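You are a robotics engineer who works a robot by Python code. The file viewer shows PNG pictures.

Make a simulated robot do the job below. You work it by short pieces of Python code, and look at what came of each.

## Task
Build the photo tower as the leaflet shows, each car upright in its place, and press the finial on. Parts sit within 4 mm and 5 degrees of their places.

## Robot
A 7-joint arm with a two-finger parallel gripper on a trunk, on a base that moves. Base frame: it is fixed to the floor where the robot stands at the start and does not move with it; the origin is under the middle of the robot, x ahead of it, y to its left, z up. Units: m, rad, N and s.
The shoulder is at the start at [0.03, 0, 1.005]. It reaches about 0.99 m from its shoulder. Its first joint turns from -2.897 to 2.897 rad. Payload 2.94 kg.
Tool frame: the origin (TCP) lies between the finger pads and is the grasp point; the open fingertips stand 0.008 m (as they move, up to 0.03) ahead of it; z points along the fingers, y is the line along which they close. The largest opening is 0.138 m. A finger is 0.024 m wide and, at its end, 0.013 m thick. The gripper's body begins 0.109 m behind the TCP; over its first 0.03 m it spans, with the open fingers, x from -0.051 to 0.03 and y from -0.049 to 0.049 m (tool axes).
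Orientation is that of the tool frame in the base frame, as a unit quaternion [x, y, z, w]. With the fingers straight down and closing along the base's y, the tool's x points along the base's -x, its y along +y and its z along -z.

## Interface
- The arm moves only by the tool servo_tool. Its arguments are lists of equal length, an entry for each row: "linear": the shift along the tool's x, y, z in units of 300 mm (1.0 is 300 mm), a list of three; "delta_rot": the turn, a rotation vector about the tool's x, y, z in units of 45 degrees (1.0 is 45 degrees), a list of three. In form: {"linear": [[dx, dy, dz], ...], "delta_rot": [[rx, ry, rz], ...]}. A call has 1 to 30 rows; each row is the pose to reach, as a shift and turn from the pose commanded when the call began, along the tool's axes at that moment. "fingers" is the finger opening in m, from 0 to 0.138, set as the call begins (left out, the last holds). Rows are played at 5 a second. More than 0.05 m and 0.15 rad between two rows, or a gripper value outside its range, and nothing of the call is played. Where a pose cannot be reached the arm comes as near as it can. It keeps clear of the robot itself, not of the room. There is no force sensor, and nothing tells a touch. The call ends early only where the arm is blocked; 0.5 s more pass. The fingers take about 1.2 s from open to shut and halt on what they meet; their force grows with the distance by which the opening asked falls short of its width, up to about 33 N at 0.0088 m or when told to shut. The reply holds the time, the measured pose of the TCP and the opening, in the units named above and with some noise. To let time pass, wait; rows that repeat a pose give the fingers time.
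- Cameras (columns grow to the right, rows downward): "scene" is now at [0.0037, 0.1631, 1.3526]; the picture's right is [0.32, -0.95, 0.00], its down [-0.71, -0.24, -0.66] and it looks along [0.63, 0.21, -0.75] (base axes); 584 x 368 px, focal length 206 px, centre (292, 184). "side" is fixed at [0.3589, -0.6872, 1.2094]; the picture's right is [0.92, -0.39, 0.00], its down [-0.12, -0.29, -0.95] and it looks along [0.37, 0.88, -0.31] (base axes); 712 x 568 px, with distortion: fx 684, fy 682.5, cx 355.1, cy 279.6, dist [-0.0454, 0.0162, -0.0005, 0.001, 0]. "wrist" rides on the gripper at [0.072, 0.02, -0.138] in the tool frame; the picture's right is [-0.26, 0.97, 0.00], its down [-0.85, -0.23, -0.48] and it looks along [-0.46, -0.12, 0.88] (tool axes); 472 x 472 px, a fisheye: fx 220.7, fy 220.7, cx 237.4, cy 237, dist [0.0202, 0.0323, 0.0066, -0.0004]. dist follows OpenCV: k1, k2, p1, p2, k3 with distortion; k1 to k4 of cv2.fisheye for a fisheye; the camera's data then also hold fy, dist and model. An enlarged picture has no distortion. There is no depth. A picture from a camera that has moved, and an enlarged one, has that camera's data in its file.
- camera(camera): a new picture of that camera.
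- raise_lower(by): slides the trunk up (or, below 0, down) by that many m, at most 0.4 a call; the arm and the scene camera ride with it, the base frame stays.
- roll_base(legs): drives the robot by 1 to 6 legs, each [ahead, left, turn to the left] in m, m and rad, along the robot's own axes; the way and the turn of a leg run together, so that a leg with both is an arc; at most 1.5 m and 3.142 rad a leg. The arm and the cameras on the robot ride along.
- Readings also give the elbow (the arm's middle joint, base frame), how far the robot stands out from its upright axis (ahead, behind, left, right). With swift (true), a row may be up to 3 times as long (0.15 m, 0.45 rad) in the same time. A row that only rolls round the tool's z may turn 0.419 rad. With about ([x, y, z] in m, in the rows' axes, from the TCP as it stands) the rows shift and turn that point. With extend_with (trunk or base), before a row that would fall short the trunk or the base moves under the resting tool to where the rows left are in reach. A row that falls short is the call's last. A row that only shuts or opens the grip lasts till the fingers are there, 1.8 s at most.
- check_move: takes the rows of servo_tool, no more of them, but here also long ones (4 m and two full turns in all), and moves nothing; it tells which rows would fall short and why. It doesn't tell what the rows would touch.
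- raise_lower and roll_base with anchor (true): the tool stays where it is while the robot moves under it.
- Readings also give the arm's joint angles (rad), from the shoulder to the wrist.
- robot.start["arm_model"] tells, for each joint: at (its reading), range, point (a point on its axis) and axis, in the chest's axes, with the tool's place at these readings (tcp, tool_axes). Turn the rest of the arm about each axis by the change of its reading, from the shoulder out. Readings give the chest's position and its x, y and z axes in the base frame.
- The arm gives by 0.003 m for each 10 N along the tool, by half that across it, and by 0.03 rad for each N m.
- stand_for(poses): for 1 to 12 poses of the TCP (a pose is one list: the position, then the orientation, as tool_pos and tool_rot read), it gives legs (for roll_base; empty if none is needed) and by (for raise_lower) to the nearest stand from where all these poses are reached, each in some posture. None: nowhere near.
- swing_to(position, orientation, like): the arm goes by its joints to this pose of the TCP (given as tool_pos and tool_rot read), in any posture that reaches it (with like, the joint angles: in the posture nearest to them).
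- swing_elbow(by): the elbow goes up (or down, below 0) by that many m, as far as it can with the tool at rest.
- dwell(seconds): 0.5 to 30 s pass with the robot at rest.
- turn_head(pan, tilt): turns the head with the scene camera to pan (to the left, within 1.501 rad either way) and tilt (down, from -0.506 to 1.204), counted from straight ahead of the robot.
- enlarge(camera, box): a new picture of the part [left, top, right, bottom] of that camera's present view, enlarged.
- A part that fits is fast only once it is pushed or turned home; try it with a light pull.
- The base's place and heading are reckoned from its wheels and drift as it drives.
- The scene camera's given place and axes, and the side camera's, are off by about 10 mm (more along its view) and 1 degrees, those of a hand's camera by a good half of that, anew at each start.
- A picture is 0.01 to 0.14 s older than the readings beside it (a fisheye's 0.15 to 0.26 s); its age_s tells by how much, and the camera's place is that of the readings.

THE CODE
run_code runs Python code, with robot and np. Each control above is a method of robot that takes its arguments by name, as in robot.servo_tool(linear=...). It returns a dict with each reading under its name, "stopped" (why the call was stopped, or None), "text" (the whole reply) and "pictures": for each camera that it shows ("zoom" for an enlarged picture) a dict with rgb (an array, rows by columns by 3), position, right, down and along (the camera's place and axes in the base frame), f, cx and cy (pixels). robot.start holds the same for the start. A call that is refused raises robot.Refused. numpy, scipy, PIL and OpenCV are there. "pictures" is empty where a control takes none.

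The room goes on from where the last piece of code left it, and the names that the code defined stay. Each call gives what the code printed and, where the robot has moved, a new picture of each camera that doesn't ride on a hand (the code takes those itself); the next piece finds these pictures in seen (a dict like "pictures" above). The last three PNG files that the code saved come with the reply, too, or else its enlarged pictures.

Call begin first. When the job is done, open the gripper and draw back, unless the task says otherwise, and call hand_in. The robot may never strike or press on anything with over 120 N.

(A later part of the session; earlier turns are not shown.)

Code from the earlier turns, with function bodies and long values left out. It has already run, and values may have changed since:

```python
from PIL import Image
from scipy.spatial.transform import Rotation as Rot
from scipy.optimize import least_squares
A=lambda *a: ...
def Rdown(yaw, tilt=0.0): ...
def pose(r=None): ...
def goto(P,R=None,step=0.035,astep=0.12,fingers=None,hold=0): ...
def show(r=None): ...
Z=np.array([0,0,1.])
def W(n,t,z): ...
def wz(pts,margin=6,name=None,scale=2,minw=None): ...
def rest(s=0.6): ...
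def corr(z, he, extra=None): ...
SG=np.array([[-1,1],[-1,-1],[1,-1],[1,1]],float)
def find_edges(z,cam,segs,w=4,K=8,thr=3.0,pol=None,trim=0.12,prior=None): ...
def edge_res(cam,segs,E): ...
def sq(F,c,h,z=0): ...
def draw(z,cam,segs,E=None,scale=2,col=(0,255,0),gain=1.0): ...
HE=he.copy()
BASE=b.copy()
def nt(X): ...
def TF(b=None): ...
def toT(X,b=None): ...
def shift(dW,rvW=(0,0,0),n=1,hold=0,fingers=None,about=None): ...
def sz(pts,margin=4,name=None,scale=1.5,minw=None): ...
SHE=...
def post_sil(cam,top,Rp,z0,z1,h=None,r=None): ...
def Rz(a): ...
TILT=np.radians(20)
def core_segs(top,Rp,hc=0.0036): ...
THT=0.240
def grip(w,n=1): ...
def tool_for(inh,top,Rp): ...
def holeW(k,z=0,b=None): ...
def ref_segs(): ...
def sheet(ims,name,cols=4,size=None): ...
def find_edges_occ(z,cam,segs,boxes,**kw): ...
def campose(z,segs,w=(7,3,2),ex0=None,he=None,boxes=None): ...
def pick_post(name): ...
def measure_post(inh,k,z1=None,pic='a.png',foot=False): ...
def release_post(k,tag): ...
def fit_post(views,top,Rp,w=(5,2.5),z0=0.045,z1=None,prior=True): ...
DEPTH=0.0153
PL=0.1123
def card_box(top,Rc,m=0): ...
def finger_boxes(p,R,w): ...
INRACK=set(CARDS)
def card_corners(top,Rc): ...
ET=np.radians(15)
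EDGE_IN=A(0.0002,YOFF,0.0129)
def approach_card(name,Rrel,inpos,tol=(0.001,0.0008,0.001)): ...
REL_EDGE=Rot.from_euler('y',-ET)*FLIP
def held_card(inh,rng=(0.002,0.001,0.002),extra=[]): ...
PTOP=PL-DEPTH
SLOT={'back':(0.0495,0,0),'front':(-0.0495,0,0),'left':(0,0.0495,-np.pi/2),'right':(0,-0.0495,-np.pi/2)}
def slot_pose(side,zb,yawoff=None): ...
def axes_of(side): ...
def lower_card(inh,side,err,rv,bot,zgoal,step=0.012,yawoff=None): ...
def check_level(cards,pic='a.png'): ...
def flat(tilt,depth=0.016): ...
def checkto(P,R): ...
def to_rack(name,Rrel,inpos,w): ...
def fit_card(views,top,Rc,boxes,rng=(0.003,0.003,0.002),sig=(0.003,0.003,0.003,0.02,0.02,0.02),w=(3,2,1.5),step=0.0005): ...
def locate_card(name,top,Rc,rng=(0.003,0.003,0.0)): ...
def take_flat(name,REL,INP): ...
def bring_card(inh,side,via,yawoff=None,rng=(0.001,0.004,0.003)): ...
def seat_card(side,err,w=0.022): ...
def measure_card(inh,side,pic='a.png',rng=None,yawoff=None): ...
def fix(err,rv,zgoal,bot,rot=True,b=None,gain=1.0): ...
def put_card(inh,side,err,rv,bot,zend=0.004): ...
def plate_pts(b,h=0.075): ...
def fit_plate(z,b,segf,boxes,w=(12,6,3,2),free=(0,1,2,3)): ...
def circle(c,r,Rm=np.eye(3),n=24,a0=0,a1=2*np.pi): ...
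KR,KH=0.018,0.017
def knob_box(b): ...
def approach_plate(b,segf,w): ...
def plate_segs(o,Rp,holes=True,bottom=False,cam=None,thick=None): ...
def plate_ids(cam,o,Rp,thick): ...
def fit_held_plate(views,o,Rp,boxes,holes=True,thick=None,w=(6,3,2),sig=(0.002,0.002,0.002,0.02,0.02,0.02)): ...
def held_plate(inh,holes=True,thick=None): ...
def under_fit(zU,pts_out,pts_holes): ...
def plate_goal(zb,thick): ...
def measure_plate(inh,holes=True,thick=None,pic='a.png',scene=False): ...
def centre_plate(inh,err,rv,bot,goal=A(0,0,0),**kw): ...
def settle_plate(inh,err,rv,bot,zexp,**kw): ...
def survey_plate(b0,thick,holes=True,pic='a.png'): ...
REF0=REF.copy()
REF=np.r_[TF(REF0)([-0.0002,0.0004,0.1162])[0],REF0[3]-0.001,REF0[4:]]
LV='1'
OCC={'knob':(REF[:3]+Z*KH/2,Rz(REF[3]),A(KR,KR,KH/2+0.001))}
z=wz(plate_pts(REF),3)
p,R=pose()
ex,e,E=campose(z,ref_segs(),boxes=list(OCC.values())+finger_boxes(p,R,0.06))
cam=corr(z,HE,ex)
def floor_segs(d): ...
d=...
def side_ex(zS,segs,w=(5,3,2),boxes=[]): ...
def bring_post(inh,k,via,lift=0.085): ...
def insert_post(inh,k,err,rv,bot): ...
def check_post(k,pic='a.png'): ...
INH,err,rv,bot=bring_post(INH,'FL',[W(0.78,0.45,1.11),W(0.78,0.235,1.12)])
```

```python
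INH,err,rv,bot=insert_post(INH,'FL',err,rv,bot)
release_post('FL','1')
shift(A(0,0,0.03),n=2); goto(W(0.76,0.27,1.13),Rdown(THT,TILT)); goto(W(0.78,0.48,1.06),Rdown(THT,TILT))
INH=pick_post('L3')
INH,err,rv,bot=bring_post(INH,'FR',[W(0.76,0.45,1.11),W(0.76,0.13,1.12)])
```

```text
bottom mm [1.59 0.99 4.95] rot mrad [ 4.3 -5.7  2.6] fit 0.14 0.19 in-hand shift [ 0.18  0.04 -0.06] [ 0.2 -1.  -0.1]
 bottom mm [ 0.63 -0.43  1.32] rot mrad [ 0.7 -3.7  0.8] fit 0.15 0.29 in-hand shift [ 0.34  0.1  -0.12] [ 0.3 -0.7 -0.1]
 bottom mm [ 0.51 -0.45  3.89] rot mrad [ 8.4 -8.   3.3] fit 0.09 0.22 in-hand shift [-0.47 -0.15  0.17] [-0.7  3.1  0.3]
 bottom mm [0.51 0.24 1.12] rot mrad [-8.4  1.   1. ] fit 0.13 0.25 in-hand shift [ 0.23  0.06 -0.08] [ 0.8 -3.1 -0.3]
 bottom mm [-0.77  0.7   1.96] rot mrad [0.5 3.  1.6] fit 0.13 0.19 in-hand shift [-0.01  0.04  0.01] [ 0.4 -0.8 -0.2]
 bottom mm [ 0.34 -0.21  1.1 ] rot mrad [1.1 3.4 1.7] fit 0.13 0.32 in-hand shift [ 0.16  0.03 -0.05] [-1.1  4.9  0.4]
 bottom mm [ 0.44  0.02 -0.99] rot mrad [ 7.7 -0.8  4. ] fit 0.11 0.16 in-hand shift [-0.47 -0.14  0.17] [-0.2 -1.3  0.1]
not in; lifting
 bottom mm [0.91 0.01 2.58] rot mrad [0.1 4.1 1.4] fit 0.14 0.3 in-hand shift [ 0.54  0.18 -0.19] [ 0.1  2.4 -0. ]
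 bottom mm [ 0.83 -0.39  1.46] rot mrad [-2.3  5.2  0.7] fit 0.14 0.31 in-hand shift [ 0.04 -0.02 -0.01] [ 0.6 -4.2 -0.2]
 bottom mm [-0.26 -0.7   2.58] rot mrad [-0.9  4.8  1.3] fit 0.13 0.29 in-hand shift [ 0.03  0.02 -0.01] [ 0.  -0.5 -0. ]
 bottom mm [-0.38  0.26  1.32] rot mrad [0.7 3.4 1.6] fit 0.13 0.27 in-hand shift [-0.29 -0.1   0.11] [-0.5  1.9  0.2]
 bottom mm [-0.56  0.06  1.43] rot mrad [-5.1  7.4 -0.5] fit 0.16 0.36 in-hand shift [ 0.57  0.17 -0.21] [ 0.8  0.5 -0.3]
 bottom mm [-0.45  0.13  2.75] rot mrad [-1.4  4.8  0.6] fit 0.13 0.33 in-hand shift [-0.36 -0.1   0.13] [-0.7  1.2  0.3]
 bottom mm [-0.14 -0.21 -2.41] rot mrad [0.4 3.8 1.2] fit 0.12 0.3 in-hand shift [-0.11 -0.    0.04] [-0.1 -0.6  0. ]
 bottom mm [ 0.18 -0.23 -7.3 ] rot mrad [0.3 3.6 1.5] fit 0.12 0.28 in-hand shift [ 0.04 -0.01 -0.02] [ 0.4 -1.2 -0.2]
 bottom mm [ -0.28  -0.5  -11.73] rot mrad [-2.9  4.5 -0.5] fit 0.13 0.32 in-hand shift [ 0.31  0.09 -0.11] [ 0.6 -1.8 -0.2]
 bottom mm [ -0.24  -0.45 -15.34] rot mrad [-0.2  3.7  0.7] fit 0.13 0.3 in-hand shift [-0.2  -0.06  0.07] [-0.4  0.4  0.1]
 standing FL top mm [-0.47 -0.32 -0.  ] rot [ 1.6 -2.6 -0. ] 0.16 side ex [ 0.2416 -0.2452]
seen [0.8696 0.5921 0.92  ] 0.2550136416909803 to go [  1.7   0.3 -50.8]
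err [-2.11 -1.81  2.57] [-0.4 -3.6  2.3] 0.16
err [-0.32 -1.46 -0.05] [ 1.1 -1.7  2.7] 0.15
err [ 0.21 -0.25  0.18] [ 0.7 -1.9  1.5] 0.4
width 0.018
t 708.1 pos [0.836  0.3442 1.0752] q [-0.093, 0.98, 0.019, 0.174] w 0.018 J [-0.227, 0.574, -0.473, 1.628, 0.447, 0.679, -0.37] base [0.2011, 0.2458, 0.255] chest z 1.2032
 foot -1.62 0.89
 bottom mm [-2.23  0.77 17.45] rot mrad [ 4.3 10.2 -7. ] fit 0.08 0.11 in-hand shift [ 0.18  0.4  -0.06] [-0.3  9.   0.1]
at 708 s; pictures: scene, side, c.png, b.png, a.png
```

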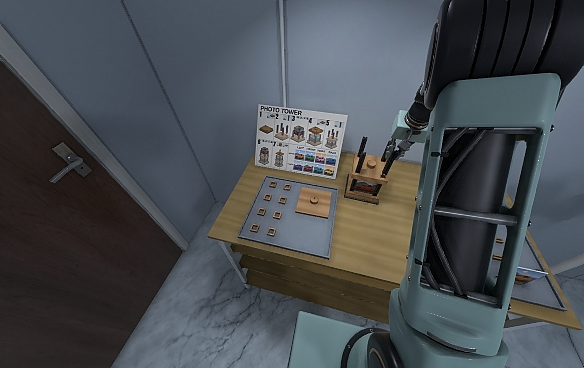

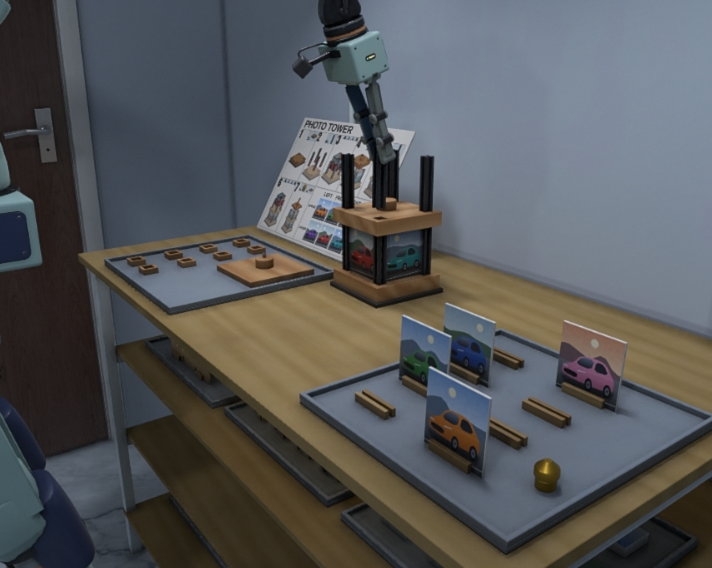

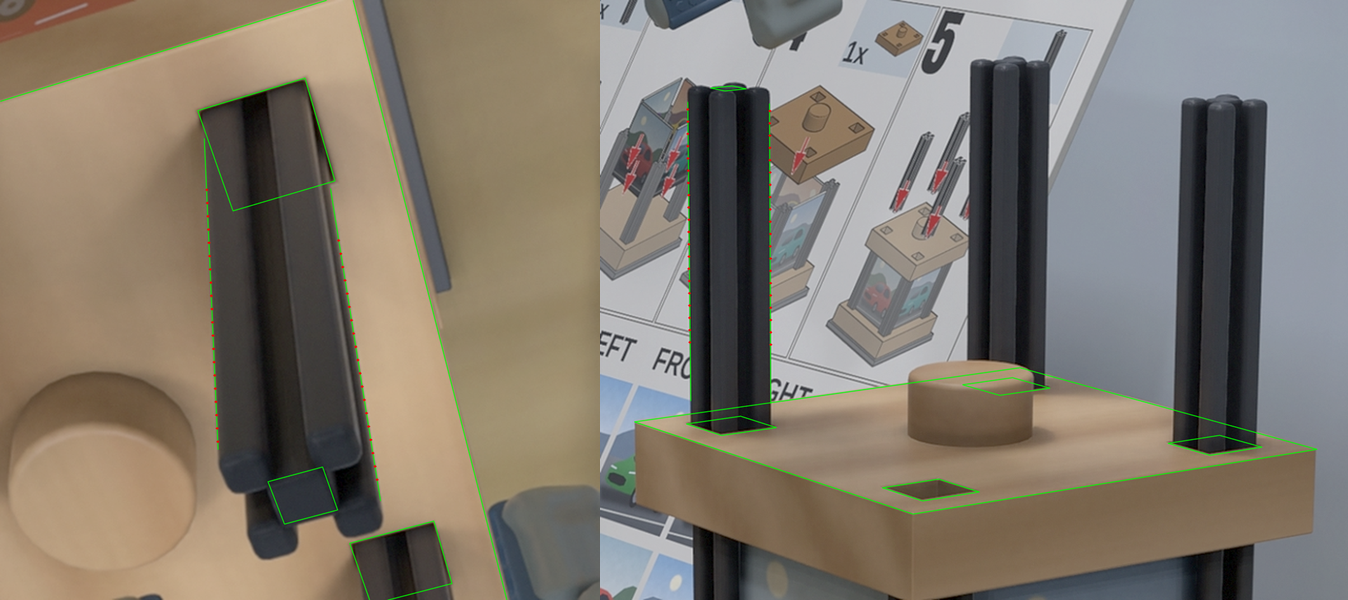

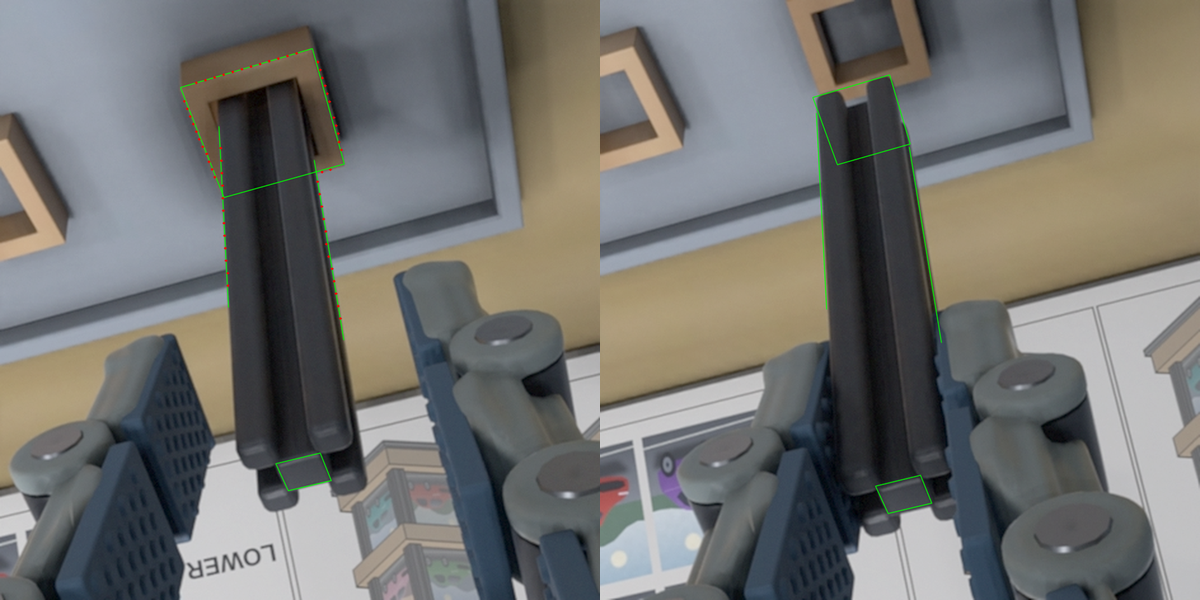

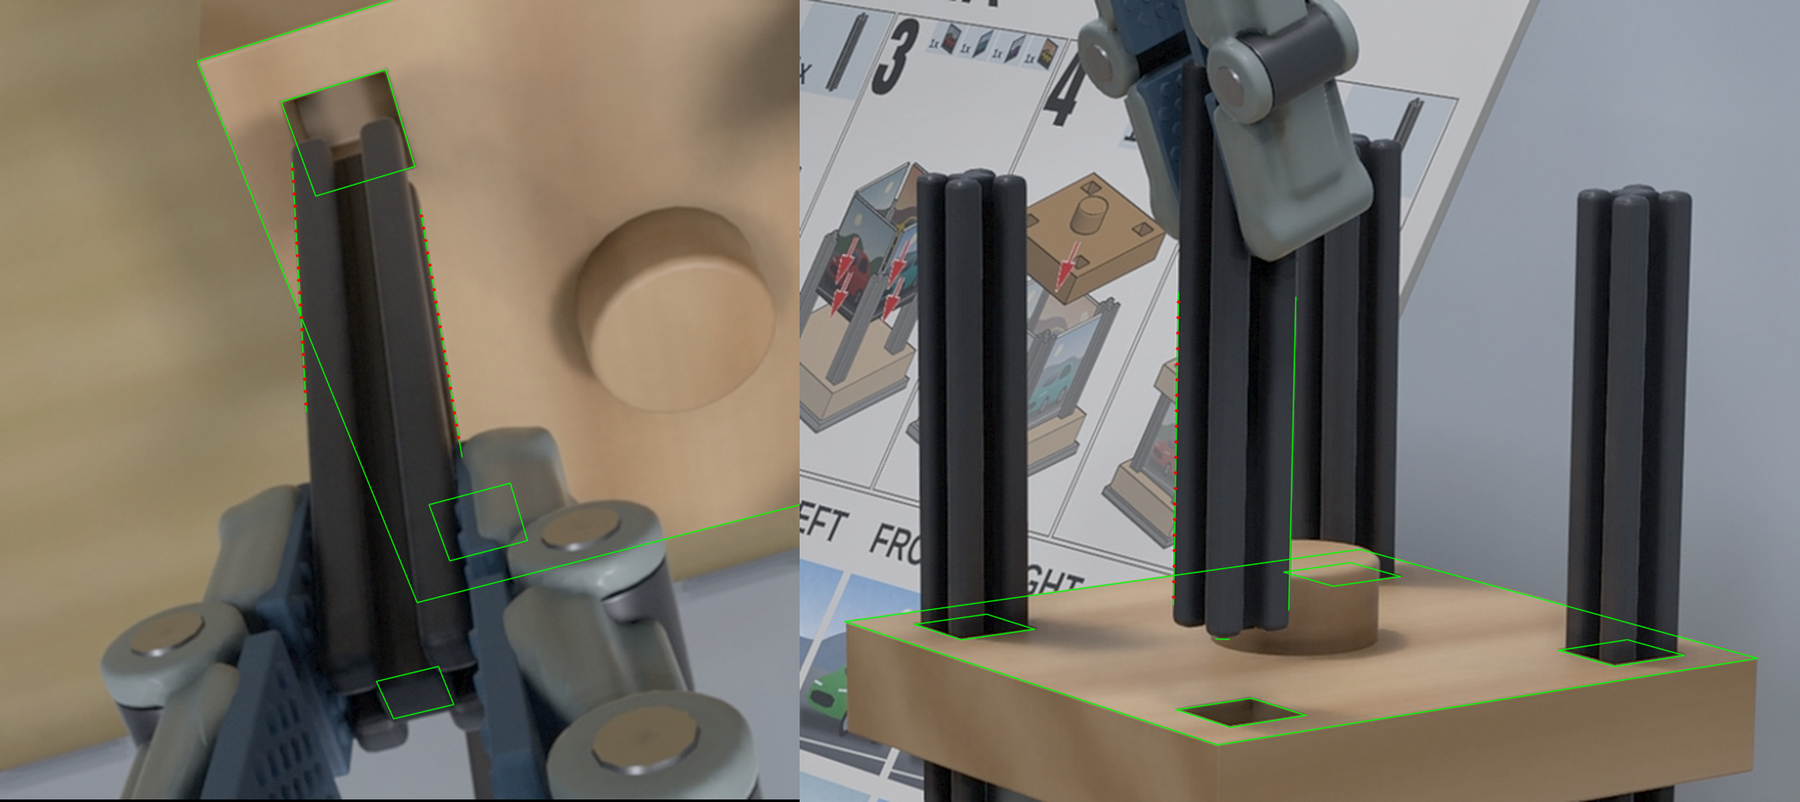

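```python
INH,err,rv,bot=insert_post(INH,'FR',err,rv,bot)
release_post('FR','1')
shift(A(0,0,0.03),n=2); goto(W(0.76,0.10,1.13),Rdown(THT,ET),fingers=0.104); goto(W(0.78,-0.10,1.05),Rdown(THT,ET))
MODE='edge'
to_rack('blue',REL_EDGE,EDGE_IN,0.104)
INH,t,Rc,im=approach_card('blue',REL_EDGE,EDGE_IN); Image.fromarray(im).save('b.png')
sz(card_corners(t,Rc)+[t+[0,0,0.03]],8,'a.png',1.2);
```

```text
bottom mm [ 0.87 -1.33  4.39] rot mrad [ 0.7 -2.9  2.9] fit 0.08 0.21 in-hand shift [ 0.37  0.1  -0.14] [ 1.1 -1.7 -0.4]
 bottom mm [-0.65  0.33  2.53] rot mrad [ 1.2 -4.8  3.5] fit 0.06 0.21 in-hand shift [ 0.13  0.05 -0.05] [ 0.1 -1.1 -0. ]
 bottom mm [0.33 0.56 3.41] rot mrad [-0.  -2.7  2.9] fit 0.05 0.12 in-hand shift [-0.48 -0.12  0.18] [-0.9  3.2  0.3]
 bottom mm [-0.04  0.38  1.61] rot mrad [ 0.8 -4.2  3.5] fit 0.08 0.24 in-hand shift [ 0.45  0.11 -0.17] [ 1.  -2.8 -0.4]
 bottom mm [ 0.39 -0.63  1.57] rot mrad [ 0.7 -3.7  3.1] fit 0.06 0.19 in-hand shift [-0.14 -0.04  0.05] [-0.3  0.6  0.1]
 bottom mm [-0.63 -0.88  2.29] rot mrad [ 0.8 -3.7  3.2] fit 0.09 0.24 in-hand shift [ 0.12  0.03 -0.04] [ 0.1  0.5 -0. ]
 bottom mm [0.04 0.38 2.24] rot mrad [ 1.1 -3.9  3.7] fit 0.06 0.22 in-hand shift [ 0.06  0.04 -0.02] [ 0.  -1.1 -0. ]
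 bottom mm [-0.22 -0.34 -1.55] rot mrad [-0.5 -2.1  2.6] fit 0.06 0.16 in-hand shift [-0.26 -0.08  0.1 ] [-0.2  0.7  0.1]
 bottom mm [ 0.2   0.27 -6.02] rot mrad [-2.1 -0.3  4.2] fit 0.05 0.18 in-hand shift [ 0.02  0.01 -0.01] [-0.   1.2  0. ]
 bottom mm [  0.31   0.25 -10.27] rot mrad [-2.6 -0.7  3.1] fit 0.04 0.16 in-hand shift [-0.16 -0.05  0.06] [-0.1  0.5  0. ]
 bottom mm [  0.38   0.22 -15.56] rot mrad [-2.  -1.6  3. ] fit 0.05 0.16 in-hand shift [ 0.13  0.04 -0.05] [ 0.5 -1.6 -0.2]
 standing FR top mm [ 0.38  0.12 -0.  ] rot [-0.1 -1.3  0. ] 0.08 side ex [0.276  0.1454]
t 733.0 pos [0.8182 0.0253 0.9569] q [-0.117, 0.987, 0.009, 0.111] w 0.1037 J [0.403, 0.883, -0.442, 1.424, 0.667, 0.805, -1.093] base [0.2011, 0.2458, 0.255] chest z 1.2031
 card blue [ 0.8012 -0.1746  0.8993] rot [-1.1 30.2 -5.7] fit 0.16
 card blue [ 0.8012 -0.1751  0.8976] rot [-1.3 30.6 -6. ] fit 0.2
err [ 0.32  2.48 -0.74] [ 3.8 -3.5 -5.5]
 card blue [ 0.7999 -0.1739  0.897 ] rot [-1.8 29.9 -8. ] fit 0.18
err [ 0.6   1.56 -0.87] [ 3.5 -3.1 -6.2]
 card blue [ 0.8008 -0.1752  0.898 ] rot [-1.  29.1 -8.9] fit 0.16
err [ 0.13 -0.67  0.1 ] [ 3.4 -3.  -6.5]
at 737 s; pictures: scene, side, c.png, b.png, a.png
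```

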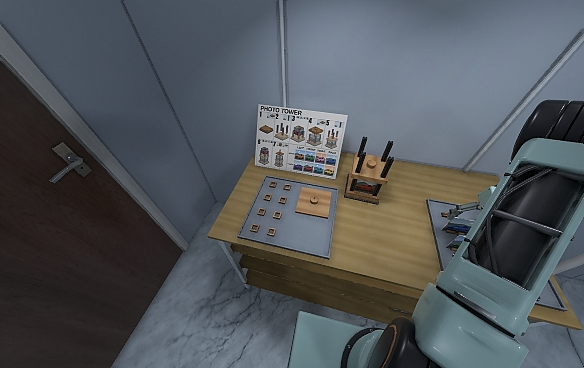

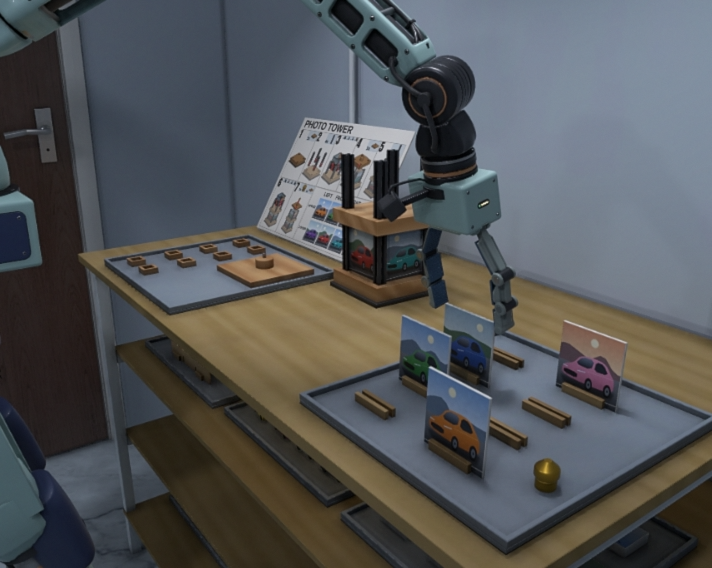

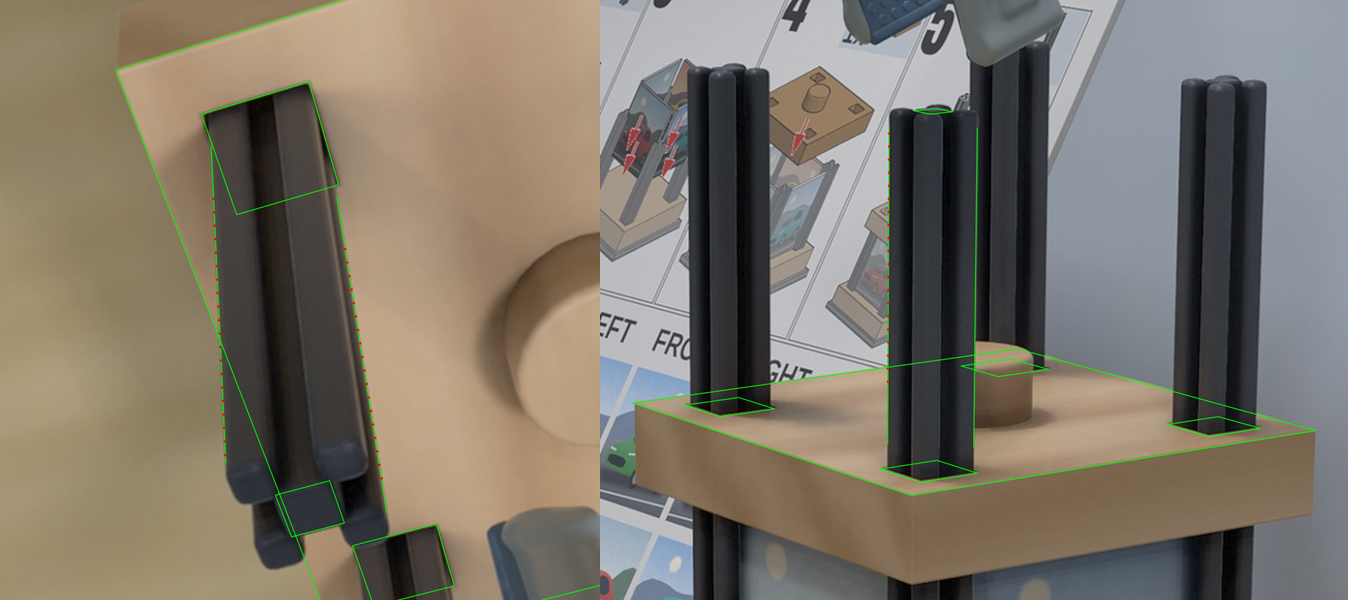

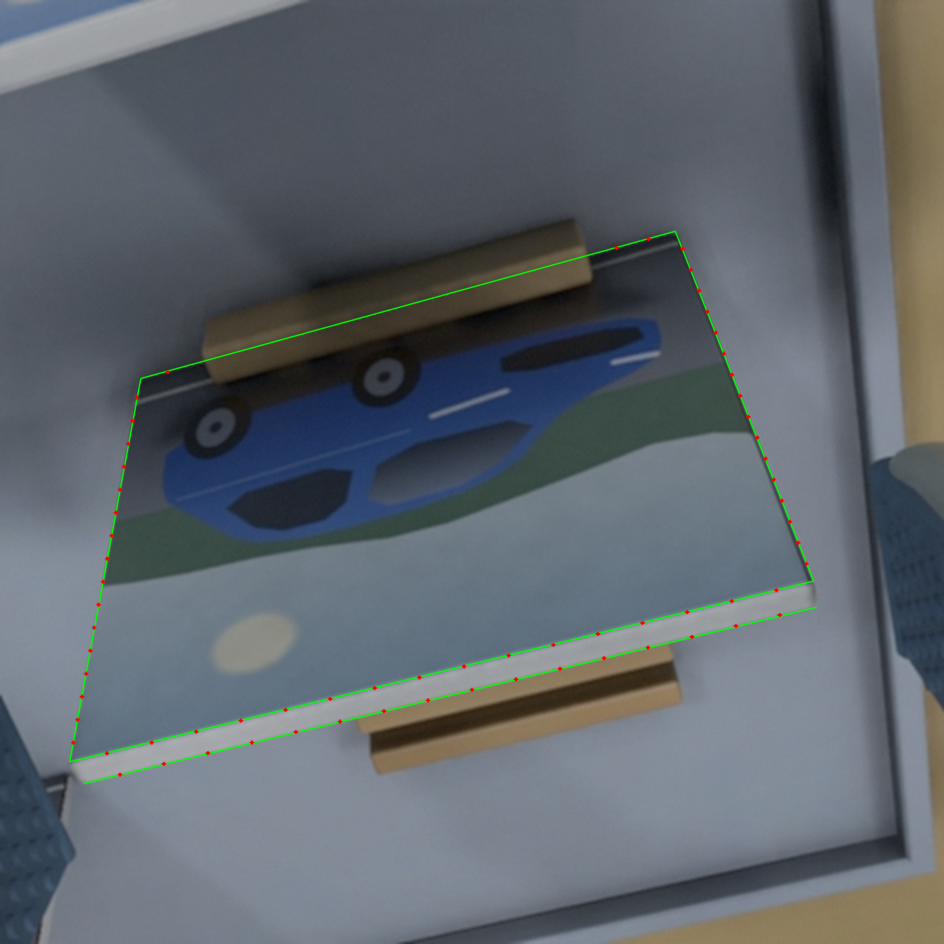

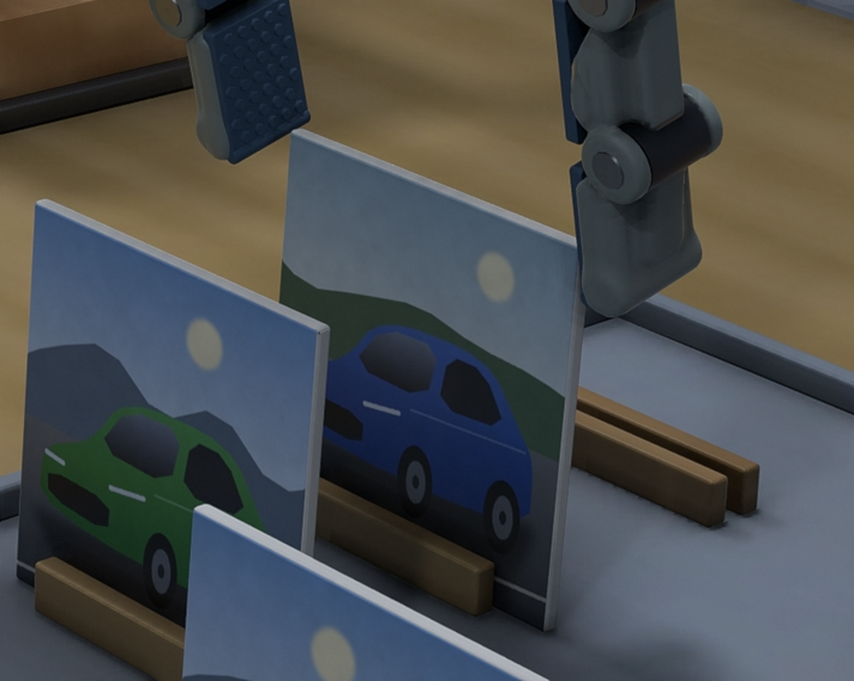

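```python
import inspect
show()
print(INH, MODE, LV, OCC.keys(), INRACK)
```

```text
t 737.4 pos [0.8175 0.0248 0.9099] q [-0.12, 0.986, 0.011, 0.115] w 0.1037 J [0.443, 0.958, -0.384, 1.421, 0.702, 0.723, -1.145] base [0.2011, 0.2458, 0.255] chest z 1.2031
(array([0.0001, 0.    , 0.0128]), array([[-0.9668, -0.007 , -0.2553],
       [-0.0065,  1.    , -0.0028],
       [ 0.2553, -0.001 , -0.9669]])) edge 1 dict_keys(['knob', 'BL1', 'BR1', 'FL1', 'FR1']) {'pink', 'green', 'orange', 'blue'}
at 737 s; pictures: none, as the robot has not moved
```

```python
grip(0.083); r=rest(.5); print(r['gripper_width'])
assert 0.083<r['gripper_width']<0.09
shift(A(0,0,0.02),n=6); rest(0.5); INRACK.discard('blue'); INH,im=held_card(INH)
z=robot.camera(camera='wrist')['pictures']['wrist']
from PIL import Image
Image.fromarray(z['rgb']).save('w.png')
sheet([im],'b.png',1,size=700)
show()
```

```text
0.0888
 in hand [ 0.25  1.15 13.05] turned [-4.4  1.6  0.4] fit 0.26 width 0.0888
t 741.6 pos [0.8191 0.0242 0.9299] q [-0.12, 0.986, 0.014, 0.113] w 0.0888 J [0.424, 0.93, -0.417, 1.419, 0.705, 0.766, -1.138] base [0.2011, 0.2458, 0.255] chest z 1.2033
at 742 s; pictures: scene, side, w.png, b.png
```

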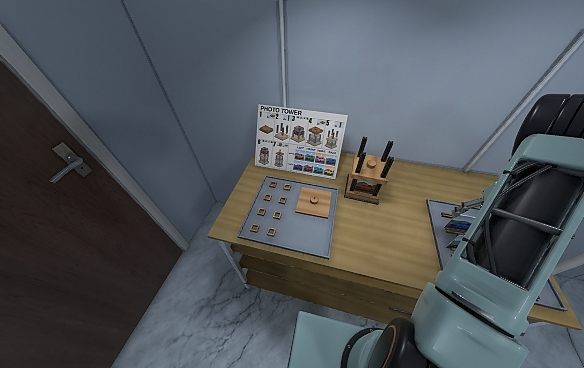

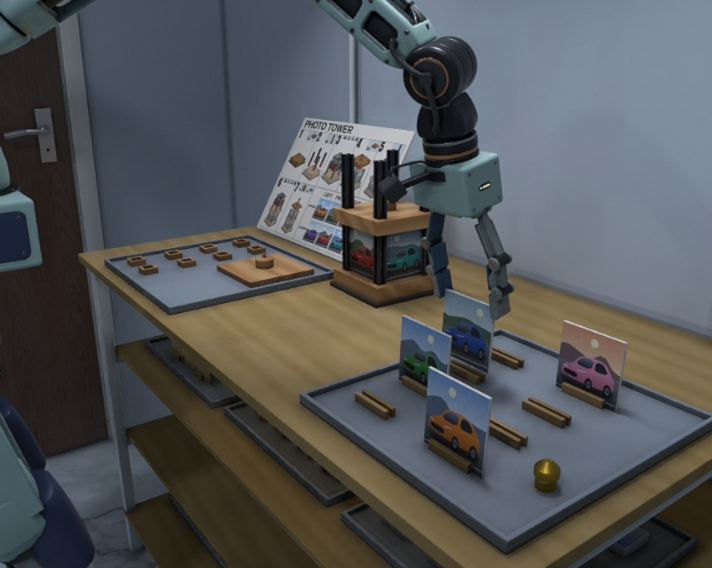

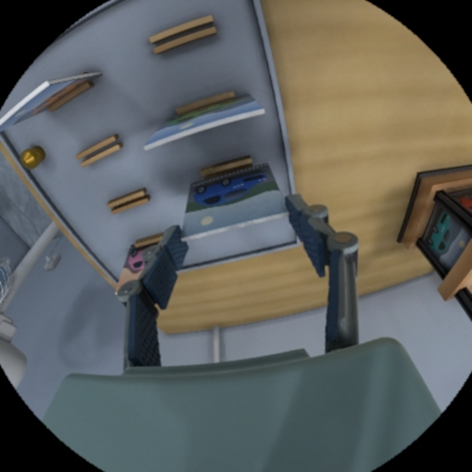

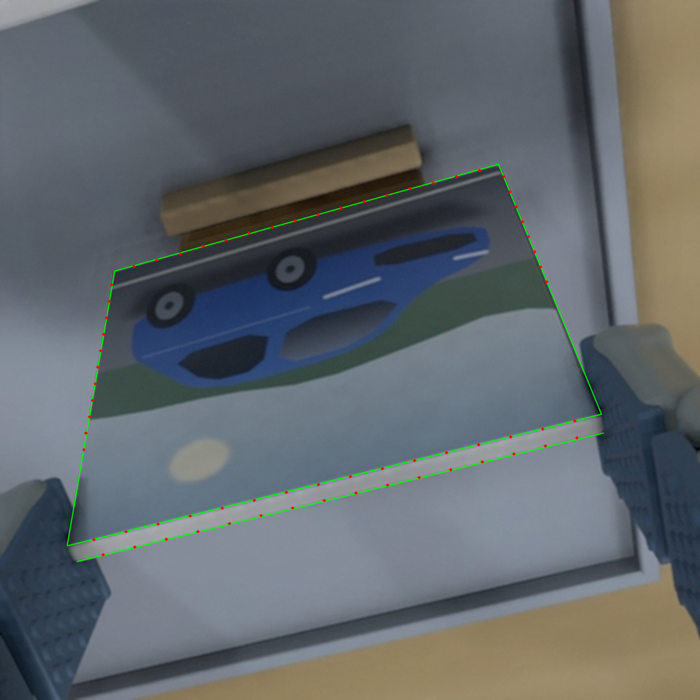

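```python
Pw,Rw=tool_for(INH,*slot_pose('back',PTOP+0.015))
print(nt(Pw),Rw.as_quat())
print(checkto(Pw+[0,0,0.015],Rw))
Pe,Re=tool_for(INH,*slot_pose('back',0.023)); print(nt(Pe)); print(checkto(Pe,Re))
print(SLOT)
```

```text
[0.9972 0.1752 1.166 ] [-0.0986  0.9867  0.0137  0.1288]
every row is in reach
[0.9972 0.1752 1.077 ]
every row is in reach
{'back': (0.0495, 0, 0), 'front': (-0.0495, 0, 0), 'left': (0, 0.0495, 1.5707963267948966), 'right': (0, -0.0495, 1.5707963267948966)}
at 742 s; pictures: scene, side
```

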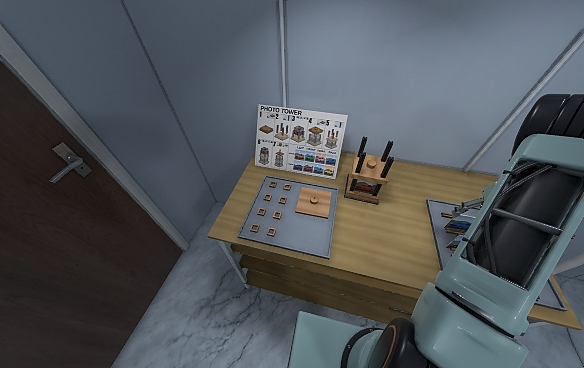

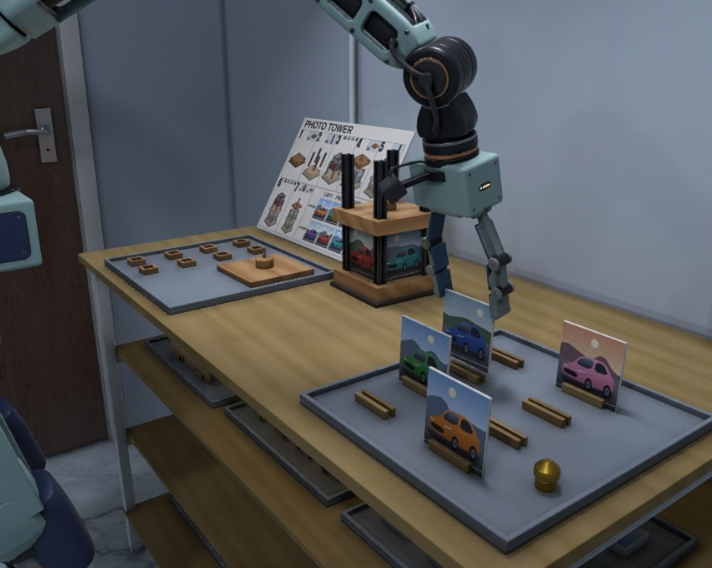

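```python
INH,err,rv,bot=bring_card(INH,'back',[W(0.84,-0.08,1.185)],rng=(0.001,0.001,0.001))
```

```text
t 749.1 pos [0.924  0.4097 1.1637] q [-0.1, 0.987, 0.017, 0.126] w 0.0888 J [-0.162, 0.892, -0.525, 0.777, 0.447, 1.295, -0.148] base [0.2011, 0.2458, 0.255] chest z 1.2027
 bottom mm [ -3.34  -1.57 111.69] rot [ 7.7  7.  -2.8] fit 0.36 0.14 0.23 102 slip [-0.3 -0.   0.4]
 bottom mm [ -3.32  -1.57 111.69] rot [ 8.2  7.2 -2.4] fit 0.34 0.14 0.2 103 slip [-0.  -0.1  0. ]
at 749 s; pictures: scene, side, a.png
```

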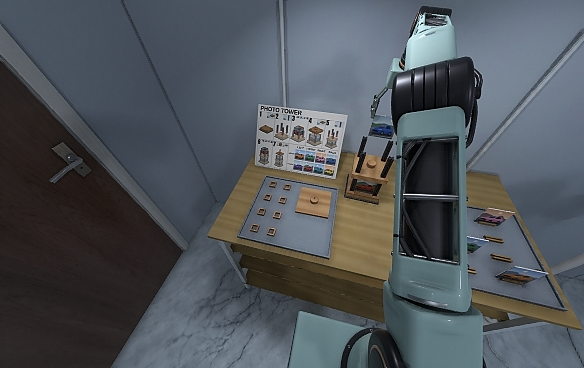

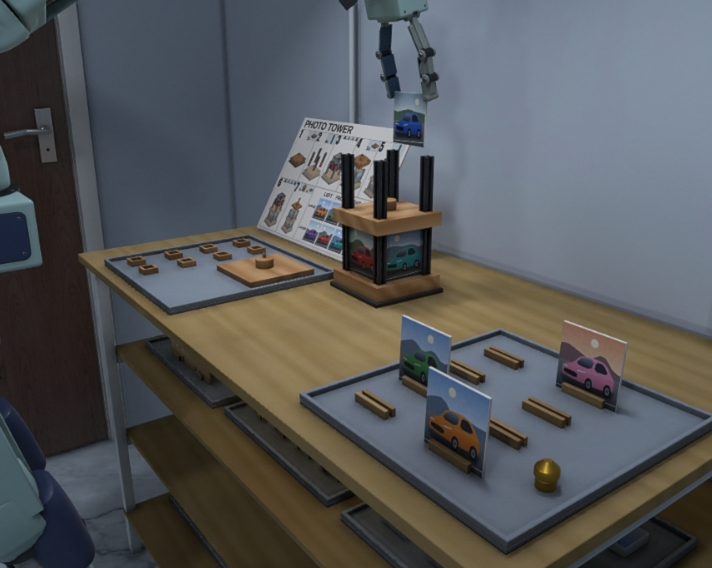

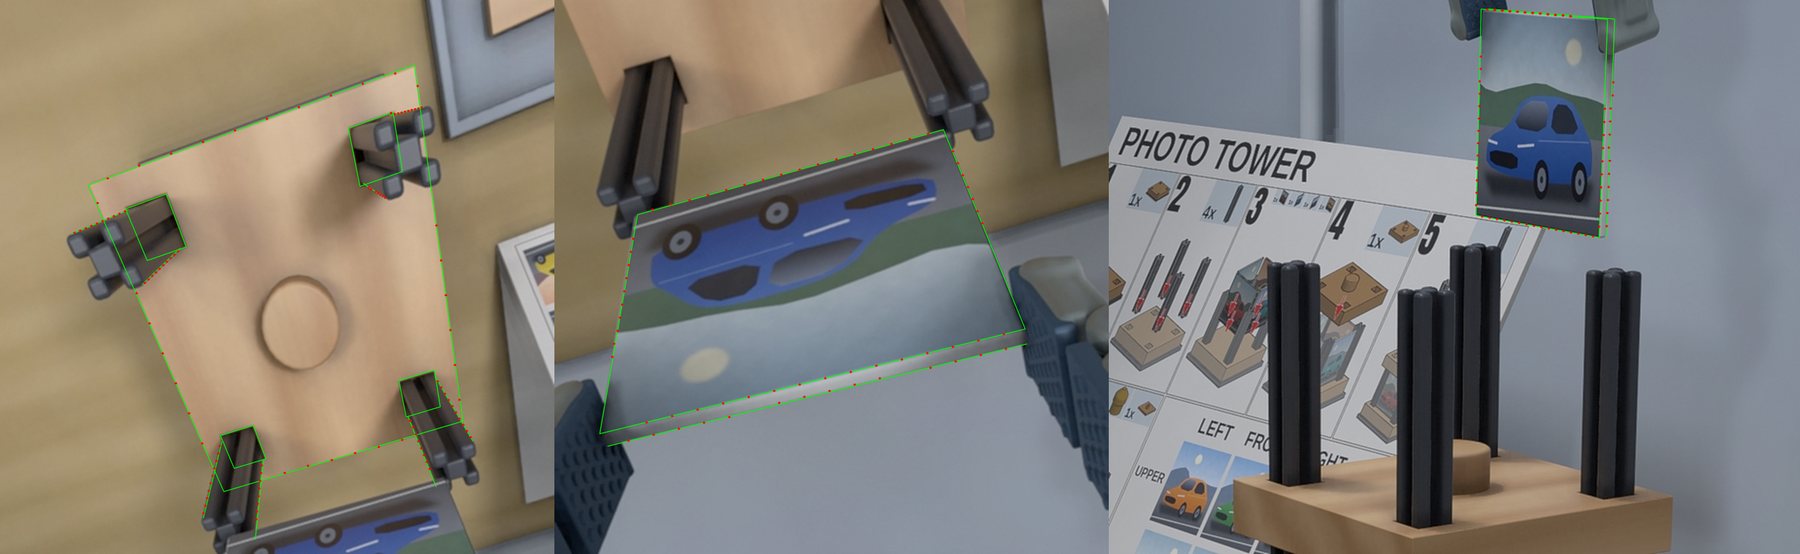

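```python
INH,err,rv,bot=put_card(INH,'back',err,rv,bot,zend=0.024)
show()
```

```text
bottom mm [  0.6    0.22 102.99] rot [ 0.1  7.1 -1.4] fit 0.39 0.16 0.22 101 slip [-0.  -0.1 -0. ]
 bottom mm [  1.77  -0.42 100.05] rot [-4.6 -3.4 -1.9] fit 0.34 0.12 0.19 100 slip [-0.1  0.1  0.2]
 bottom mm [-0.17 -0.08 99.64] rot [-5.4 -5.4 -2.5] fit 0.25 0.16 0.21 101 slip [ 0.1 -0.  -0.1]
 bottom mm [-0.46 -0.53 93.72] rot [-1.6 -5.7 -0.9] fit 0.24 0.16 0.26 98 slip [-0.1 -0.3  0.1]
 bottom mm [ 0.39 -0.32 85.56] rot [-2.7 -4.7 -0.4] fit 0.25 0.15 0.21 98 slip [ 0.1  0.  -0. ]
 bottom mm [ 0.73 -0.7  76.83] rot [-3.7 -4.8 -0.7] fit 0.25 0.16 0.23 95 slip [ 0.1  0.  -0.1]
 bottom mm [ 1.1   0.7  61.82] rot [-7.5 -5.  -3.3] fit 0.21 0.17 0.14 91 slip [ 0.1  0.1 -0.3]
 bottom mm [ 0.3  -1.71 47.2 ] rot [-6.8 -5.8 -2.5] fit 0.19 0.18 0.12 82 slip [-0.  -0.2  0.1]
 bottom mm [-0.34 -0.79 32.1 ] rot [-4.7 -1.9 -0.7] fit 0.16 0.17 0.13 79 slip [ 0.1 -0.7 -0.1]
 bottom mm [-1.07 -1.04 23.35] rot [-10.4  -2.4  -6.7] fit 0.24 0.19 0.12 79 slip [-0.1 -0.   0. ]
t 766.4 pos [0.9242 0.4134 1.078 ] q [-0.101, 0.986, 0.011, 0.134] w 0.0888 J [-0.222, 0.925, -0.534, 0.997, 0.482, 1.051, -0.201] base [0.2011, 0.2458, 0.255] chest z 1.2031
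at 766 s; pictures: scene, side, a.png
```

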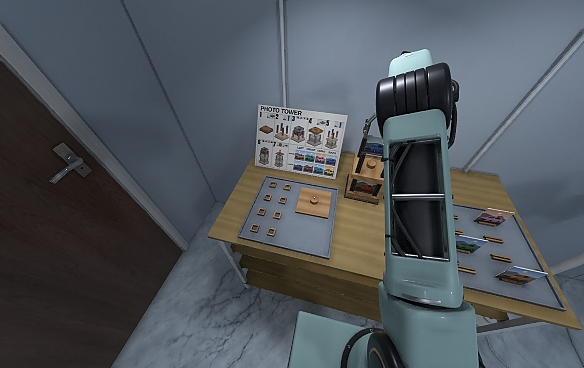

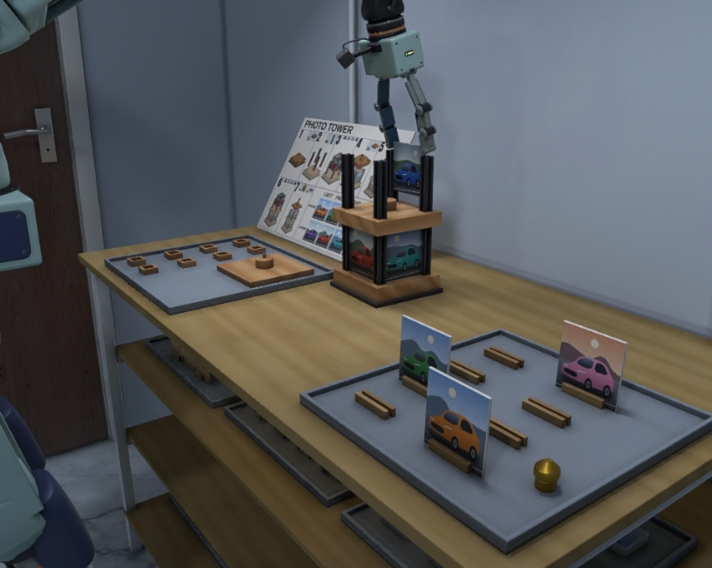

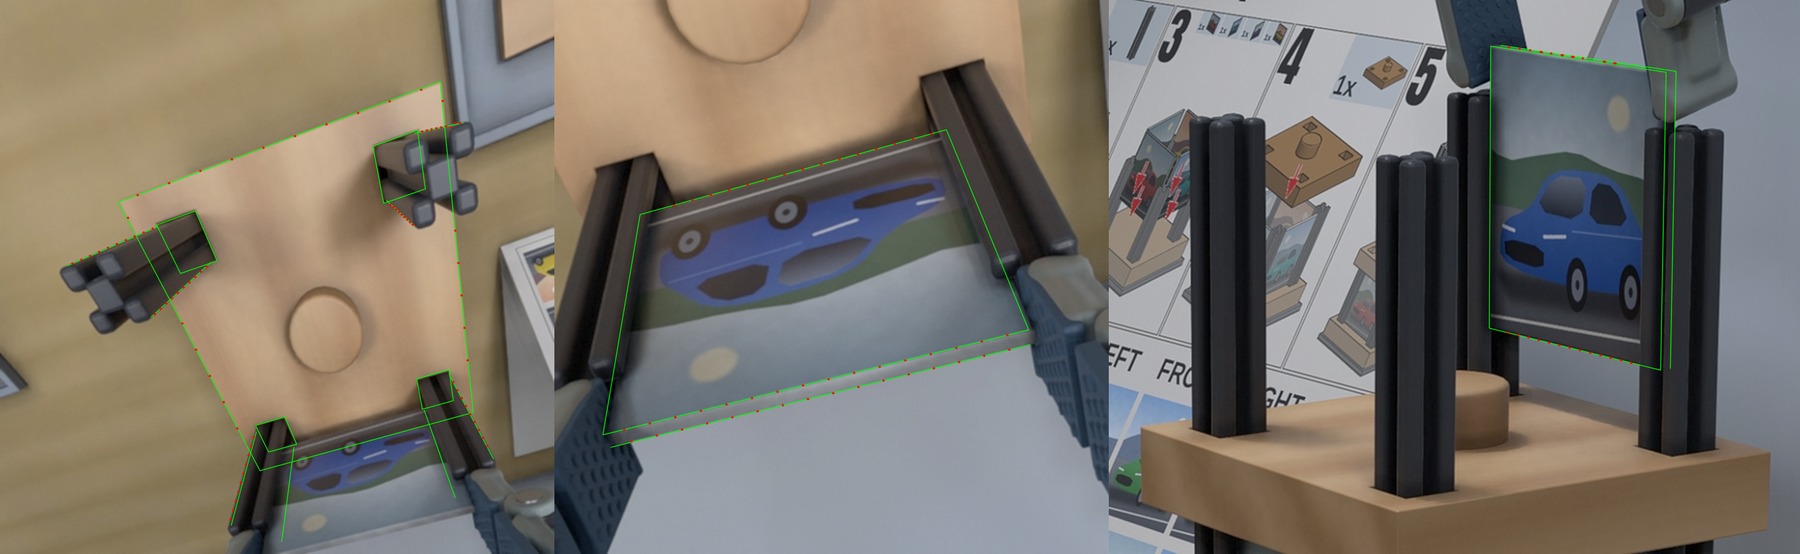

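```python
Rb=Rot.from_euler('z',REF[3])
shift(Rb.apply([0.0009,0.0003,0.0]),n=2); rest(0.5)
INH,err,rv,bot=measure_card(INH,'back',pic=None)
grip(0.096); rest(1); shift(A(0,0,0.04),n=4); rest(0.5)
OCC['back'+LV]=card_box(*slot_pose('back',0),0.0012)
check_level(['back'],'c.png'); show()
```

```text
bottom mm [ 0.32 -1.51 24.38] rot [-5.8 -1.9 -0.7] fit 0.12 0.19 0.13 78 slip [-0.  -0.   0.1]
 post FL1 top off mm [-0.05 -0.1 ] [27, 28]
 post FR1 top off mm [0.11 0.21] [28, 14]
 post BR1 top off mm [-0.43 -0.47] [17, 28]
 post BL1 top off mm [-0.09 -0.03] [16, 4]
 card back top off mm [0.34 0.   0.06] rot [-0.5  1.9 -4.2] 0.07
t 771.0 pos [0.926  0.4138 1.117 ] q [-0.101, 0.986, 0.011, 0.134] w 0.096 J [-0.208, 0.904, -0.539, 0.913, 0.461, 1.147, -0.175] base [0.2011, 0.2458, 0.255] chest z 1.2031
at 771 s; pictures: scene, side, c.png
```

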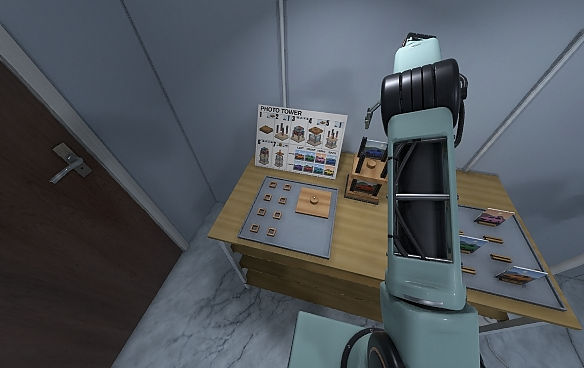

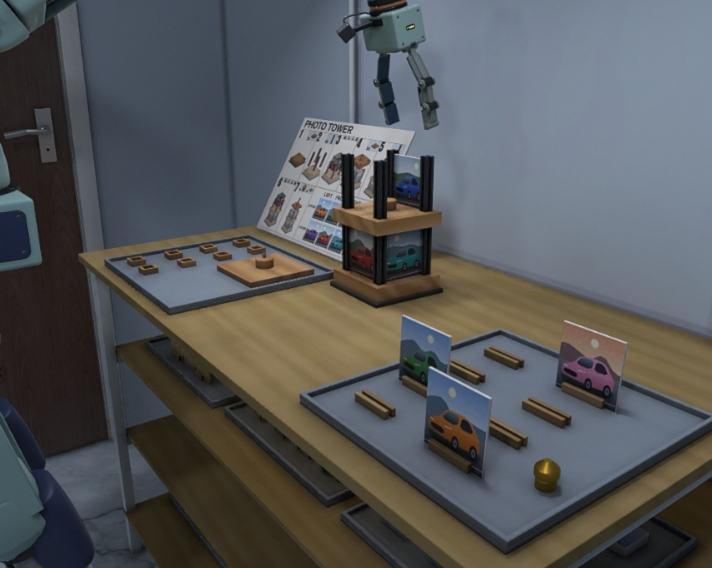

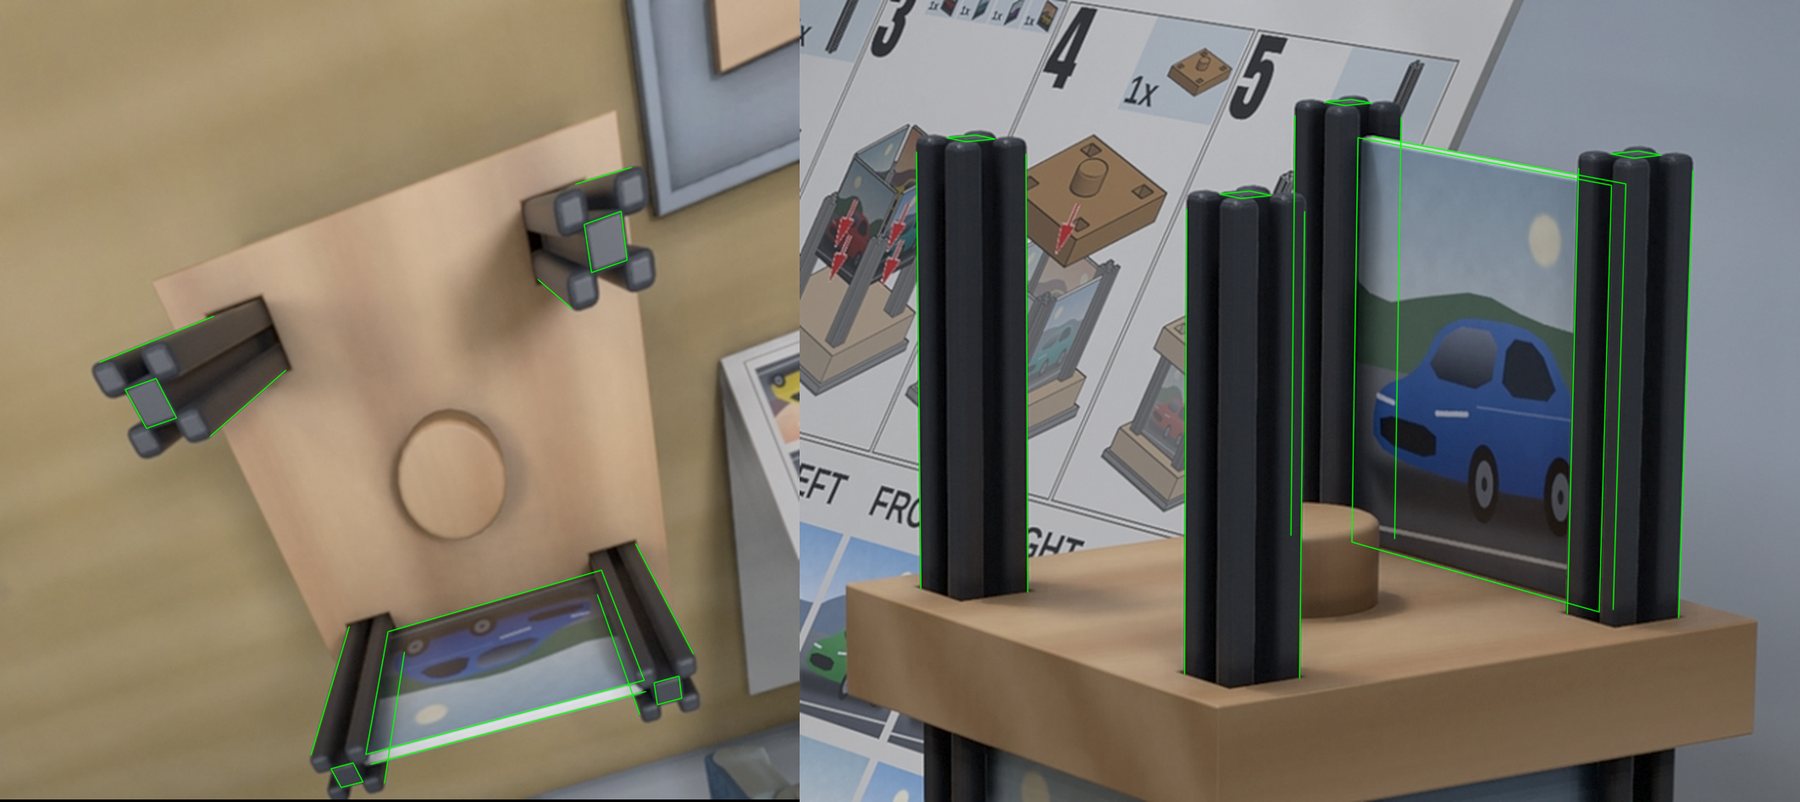

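```python
MODE='flat'
REL,INP=flat(np.radians(20))
goto(W(0.84,0.0,1.15),step=0.03)
goto(W(0.80,-0.05,1.10),Rdown(THT-np.pi/2,np.radians(20)),fingers=0.026)
show()
to_rack('orange',REL,INP,0.026)
```

```text
t 776.0 pos [0.7916 0.1437 1.0974] q [0.607, 0.776, -0.107, 0.135] w 0.0258 J [-0.377, 0.822, -1.086, 1.515, 0.463, 1.03, 0.895] base [0.2011, 0.2458, 0.255] chest z 1.2036
t 779.9 pos [ 0.7043 -0.1354  0.9409] q [0.608, 0.775, -0.122, 0.124] w 0.0258 J [0.295, 0.99, -0.81, 1.576, 0.66, 0.625, 0.326] base [0.2011, 0.2458, 0.255] chest z 1.2022
at 780 s; pictures: scene, side
```

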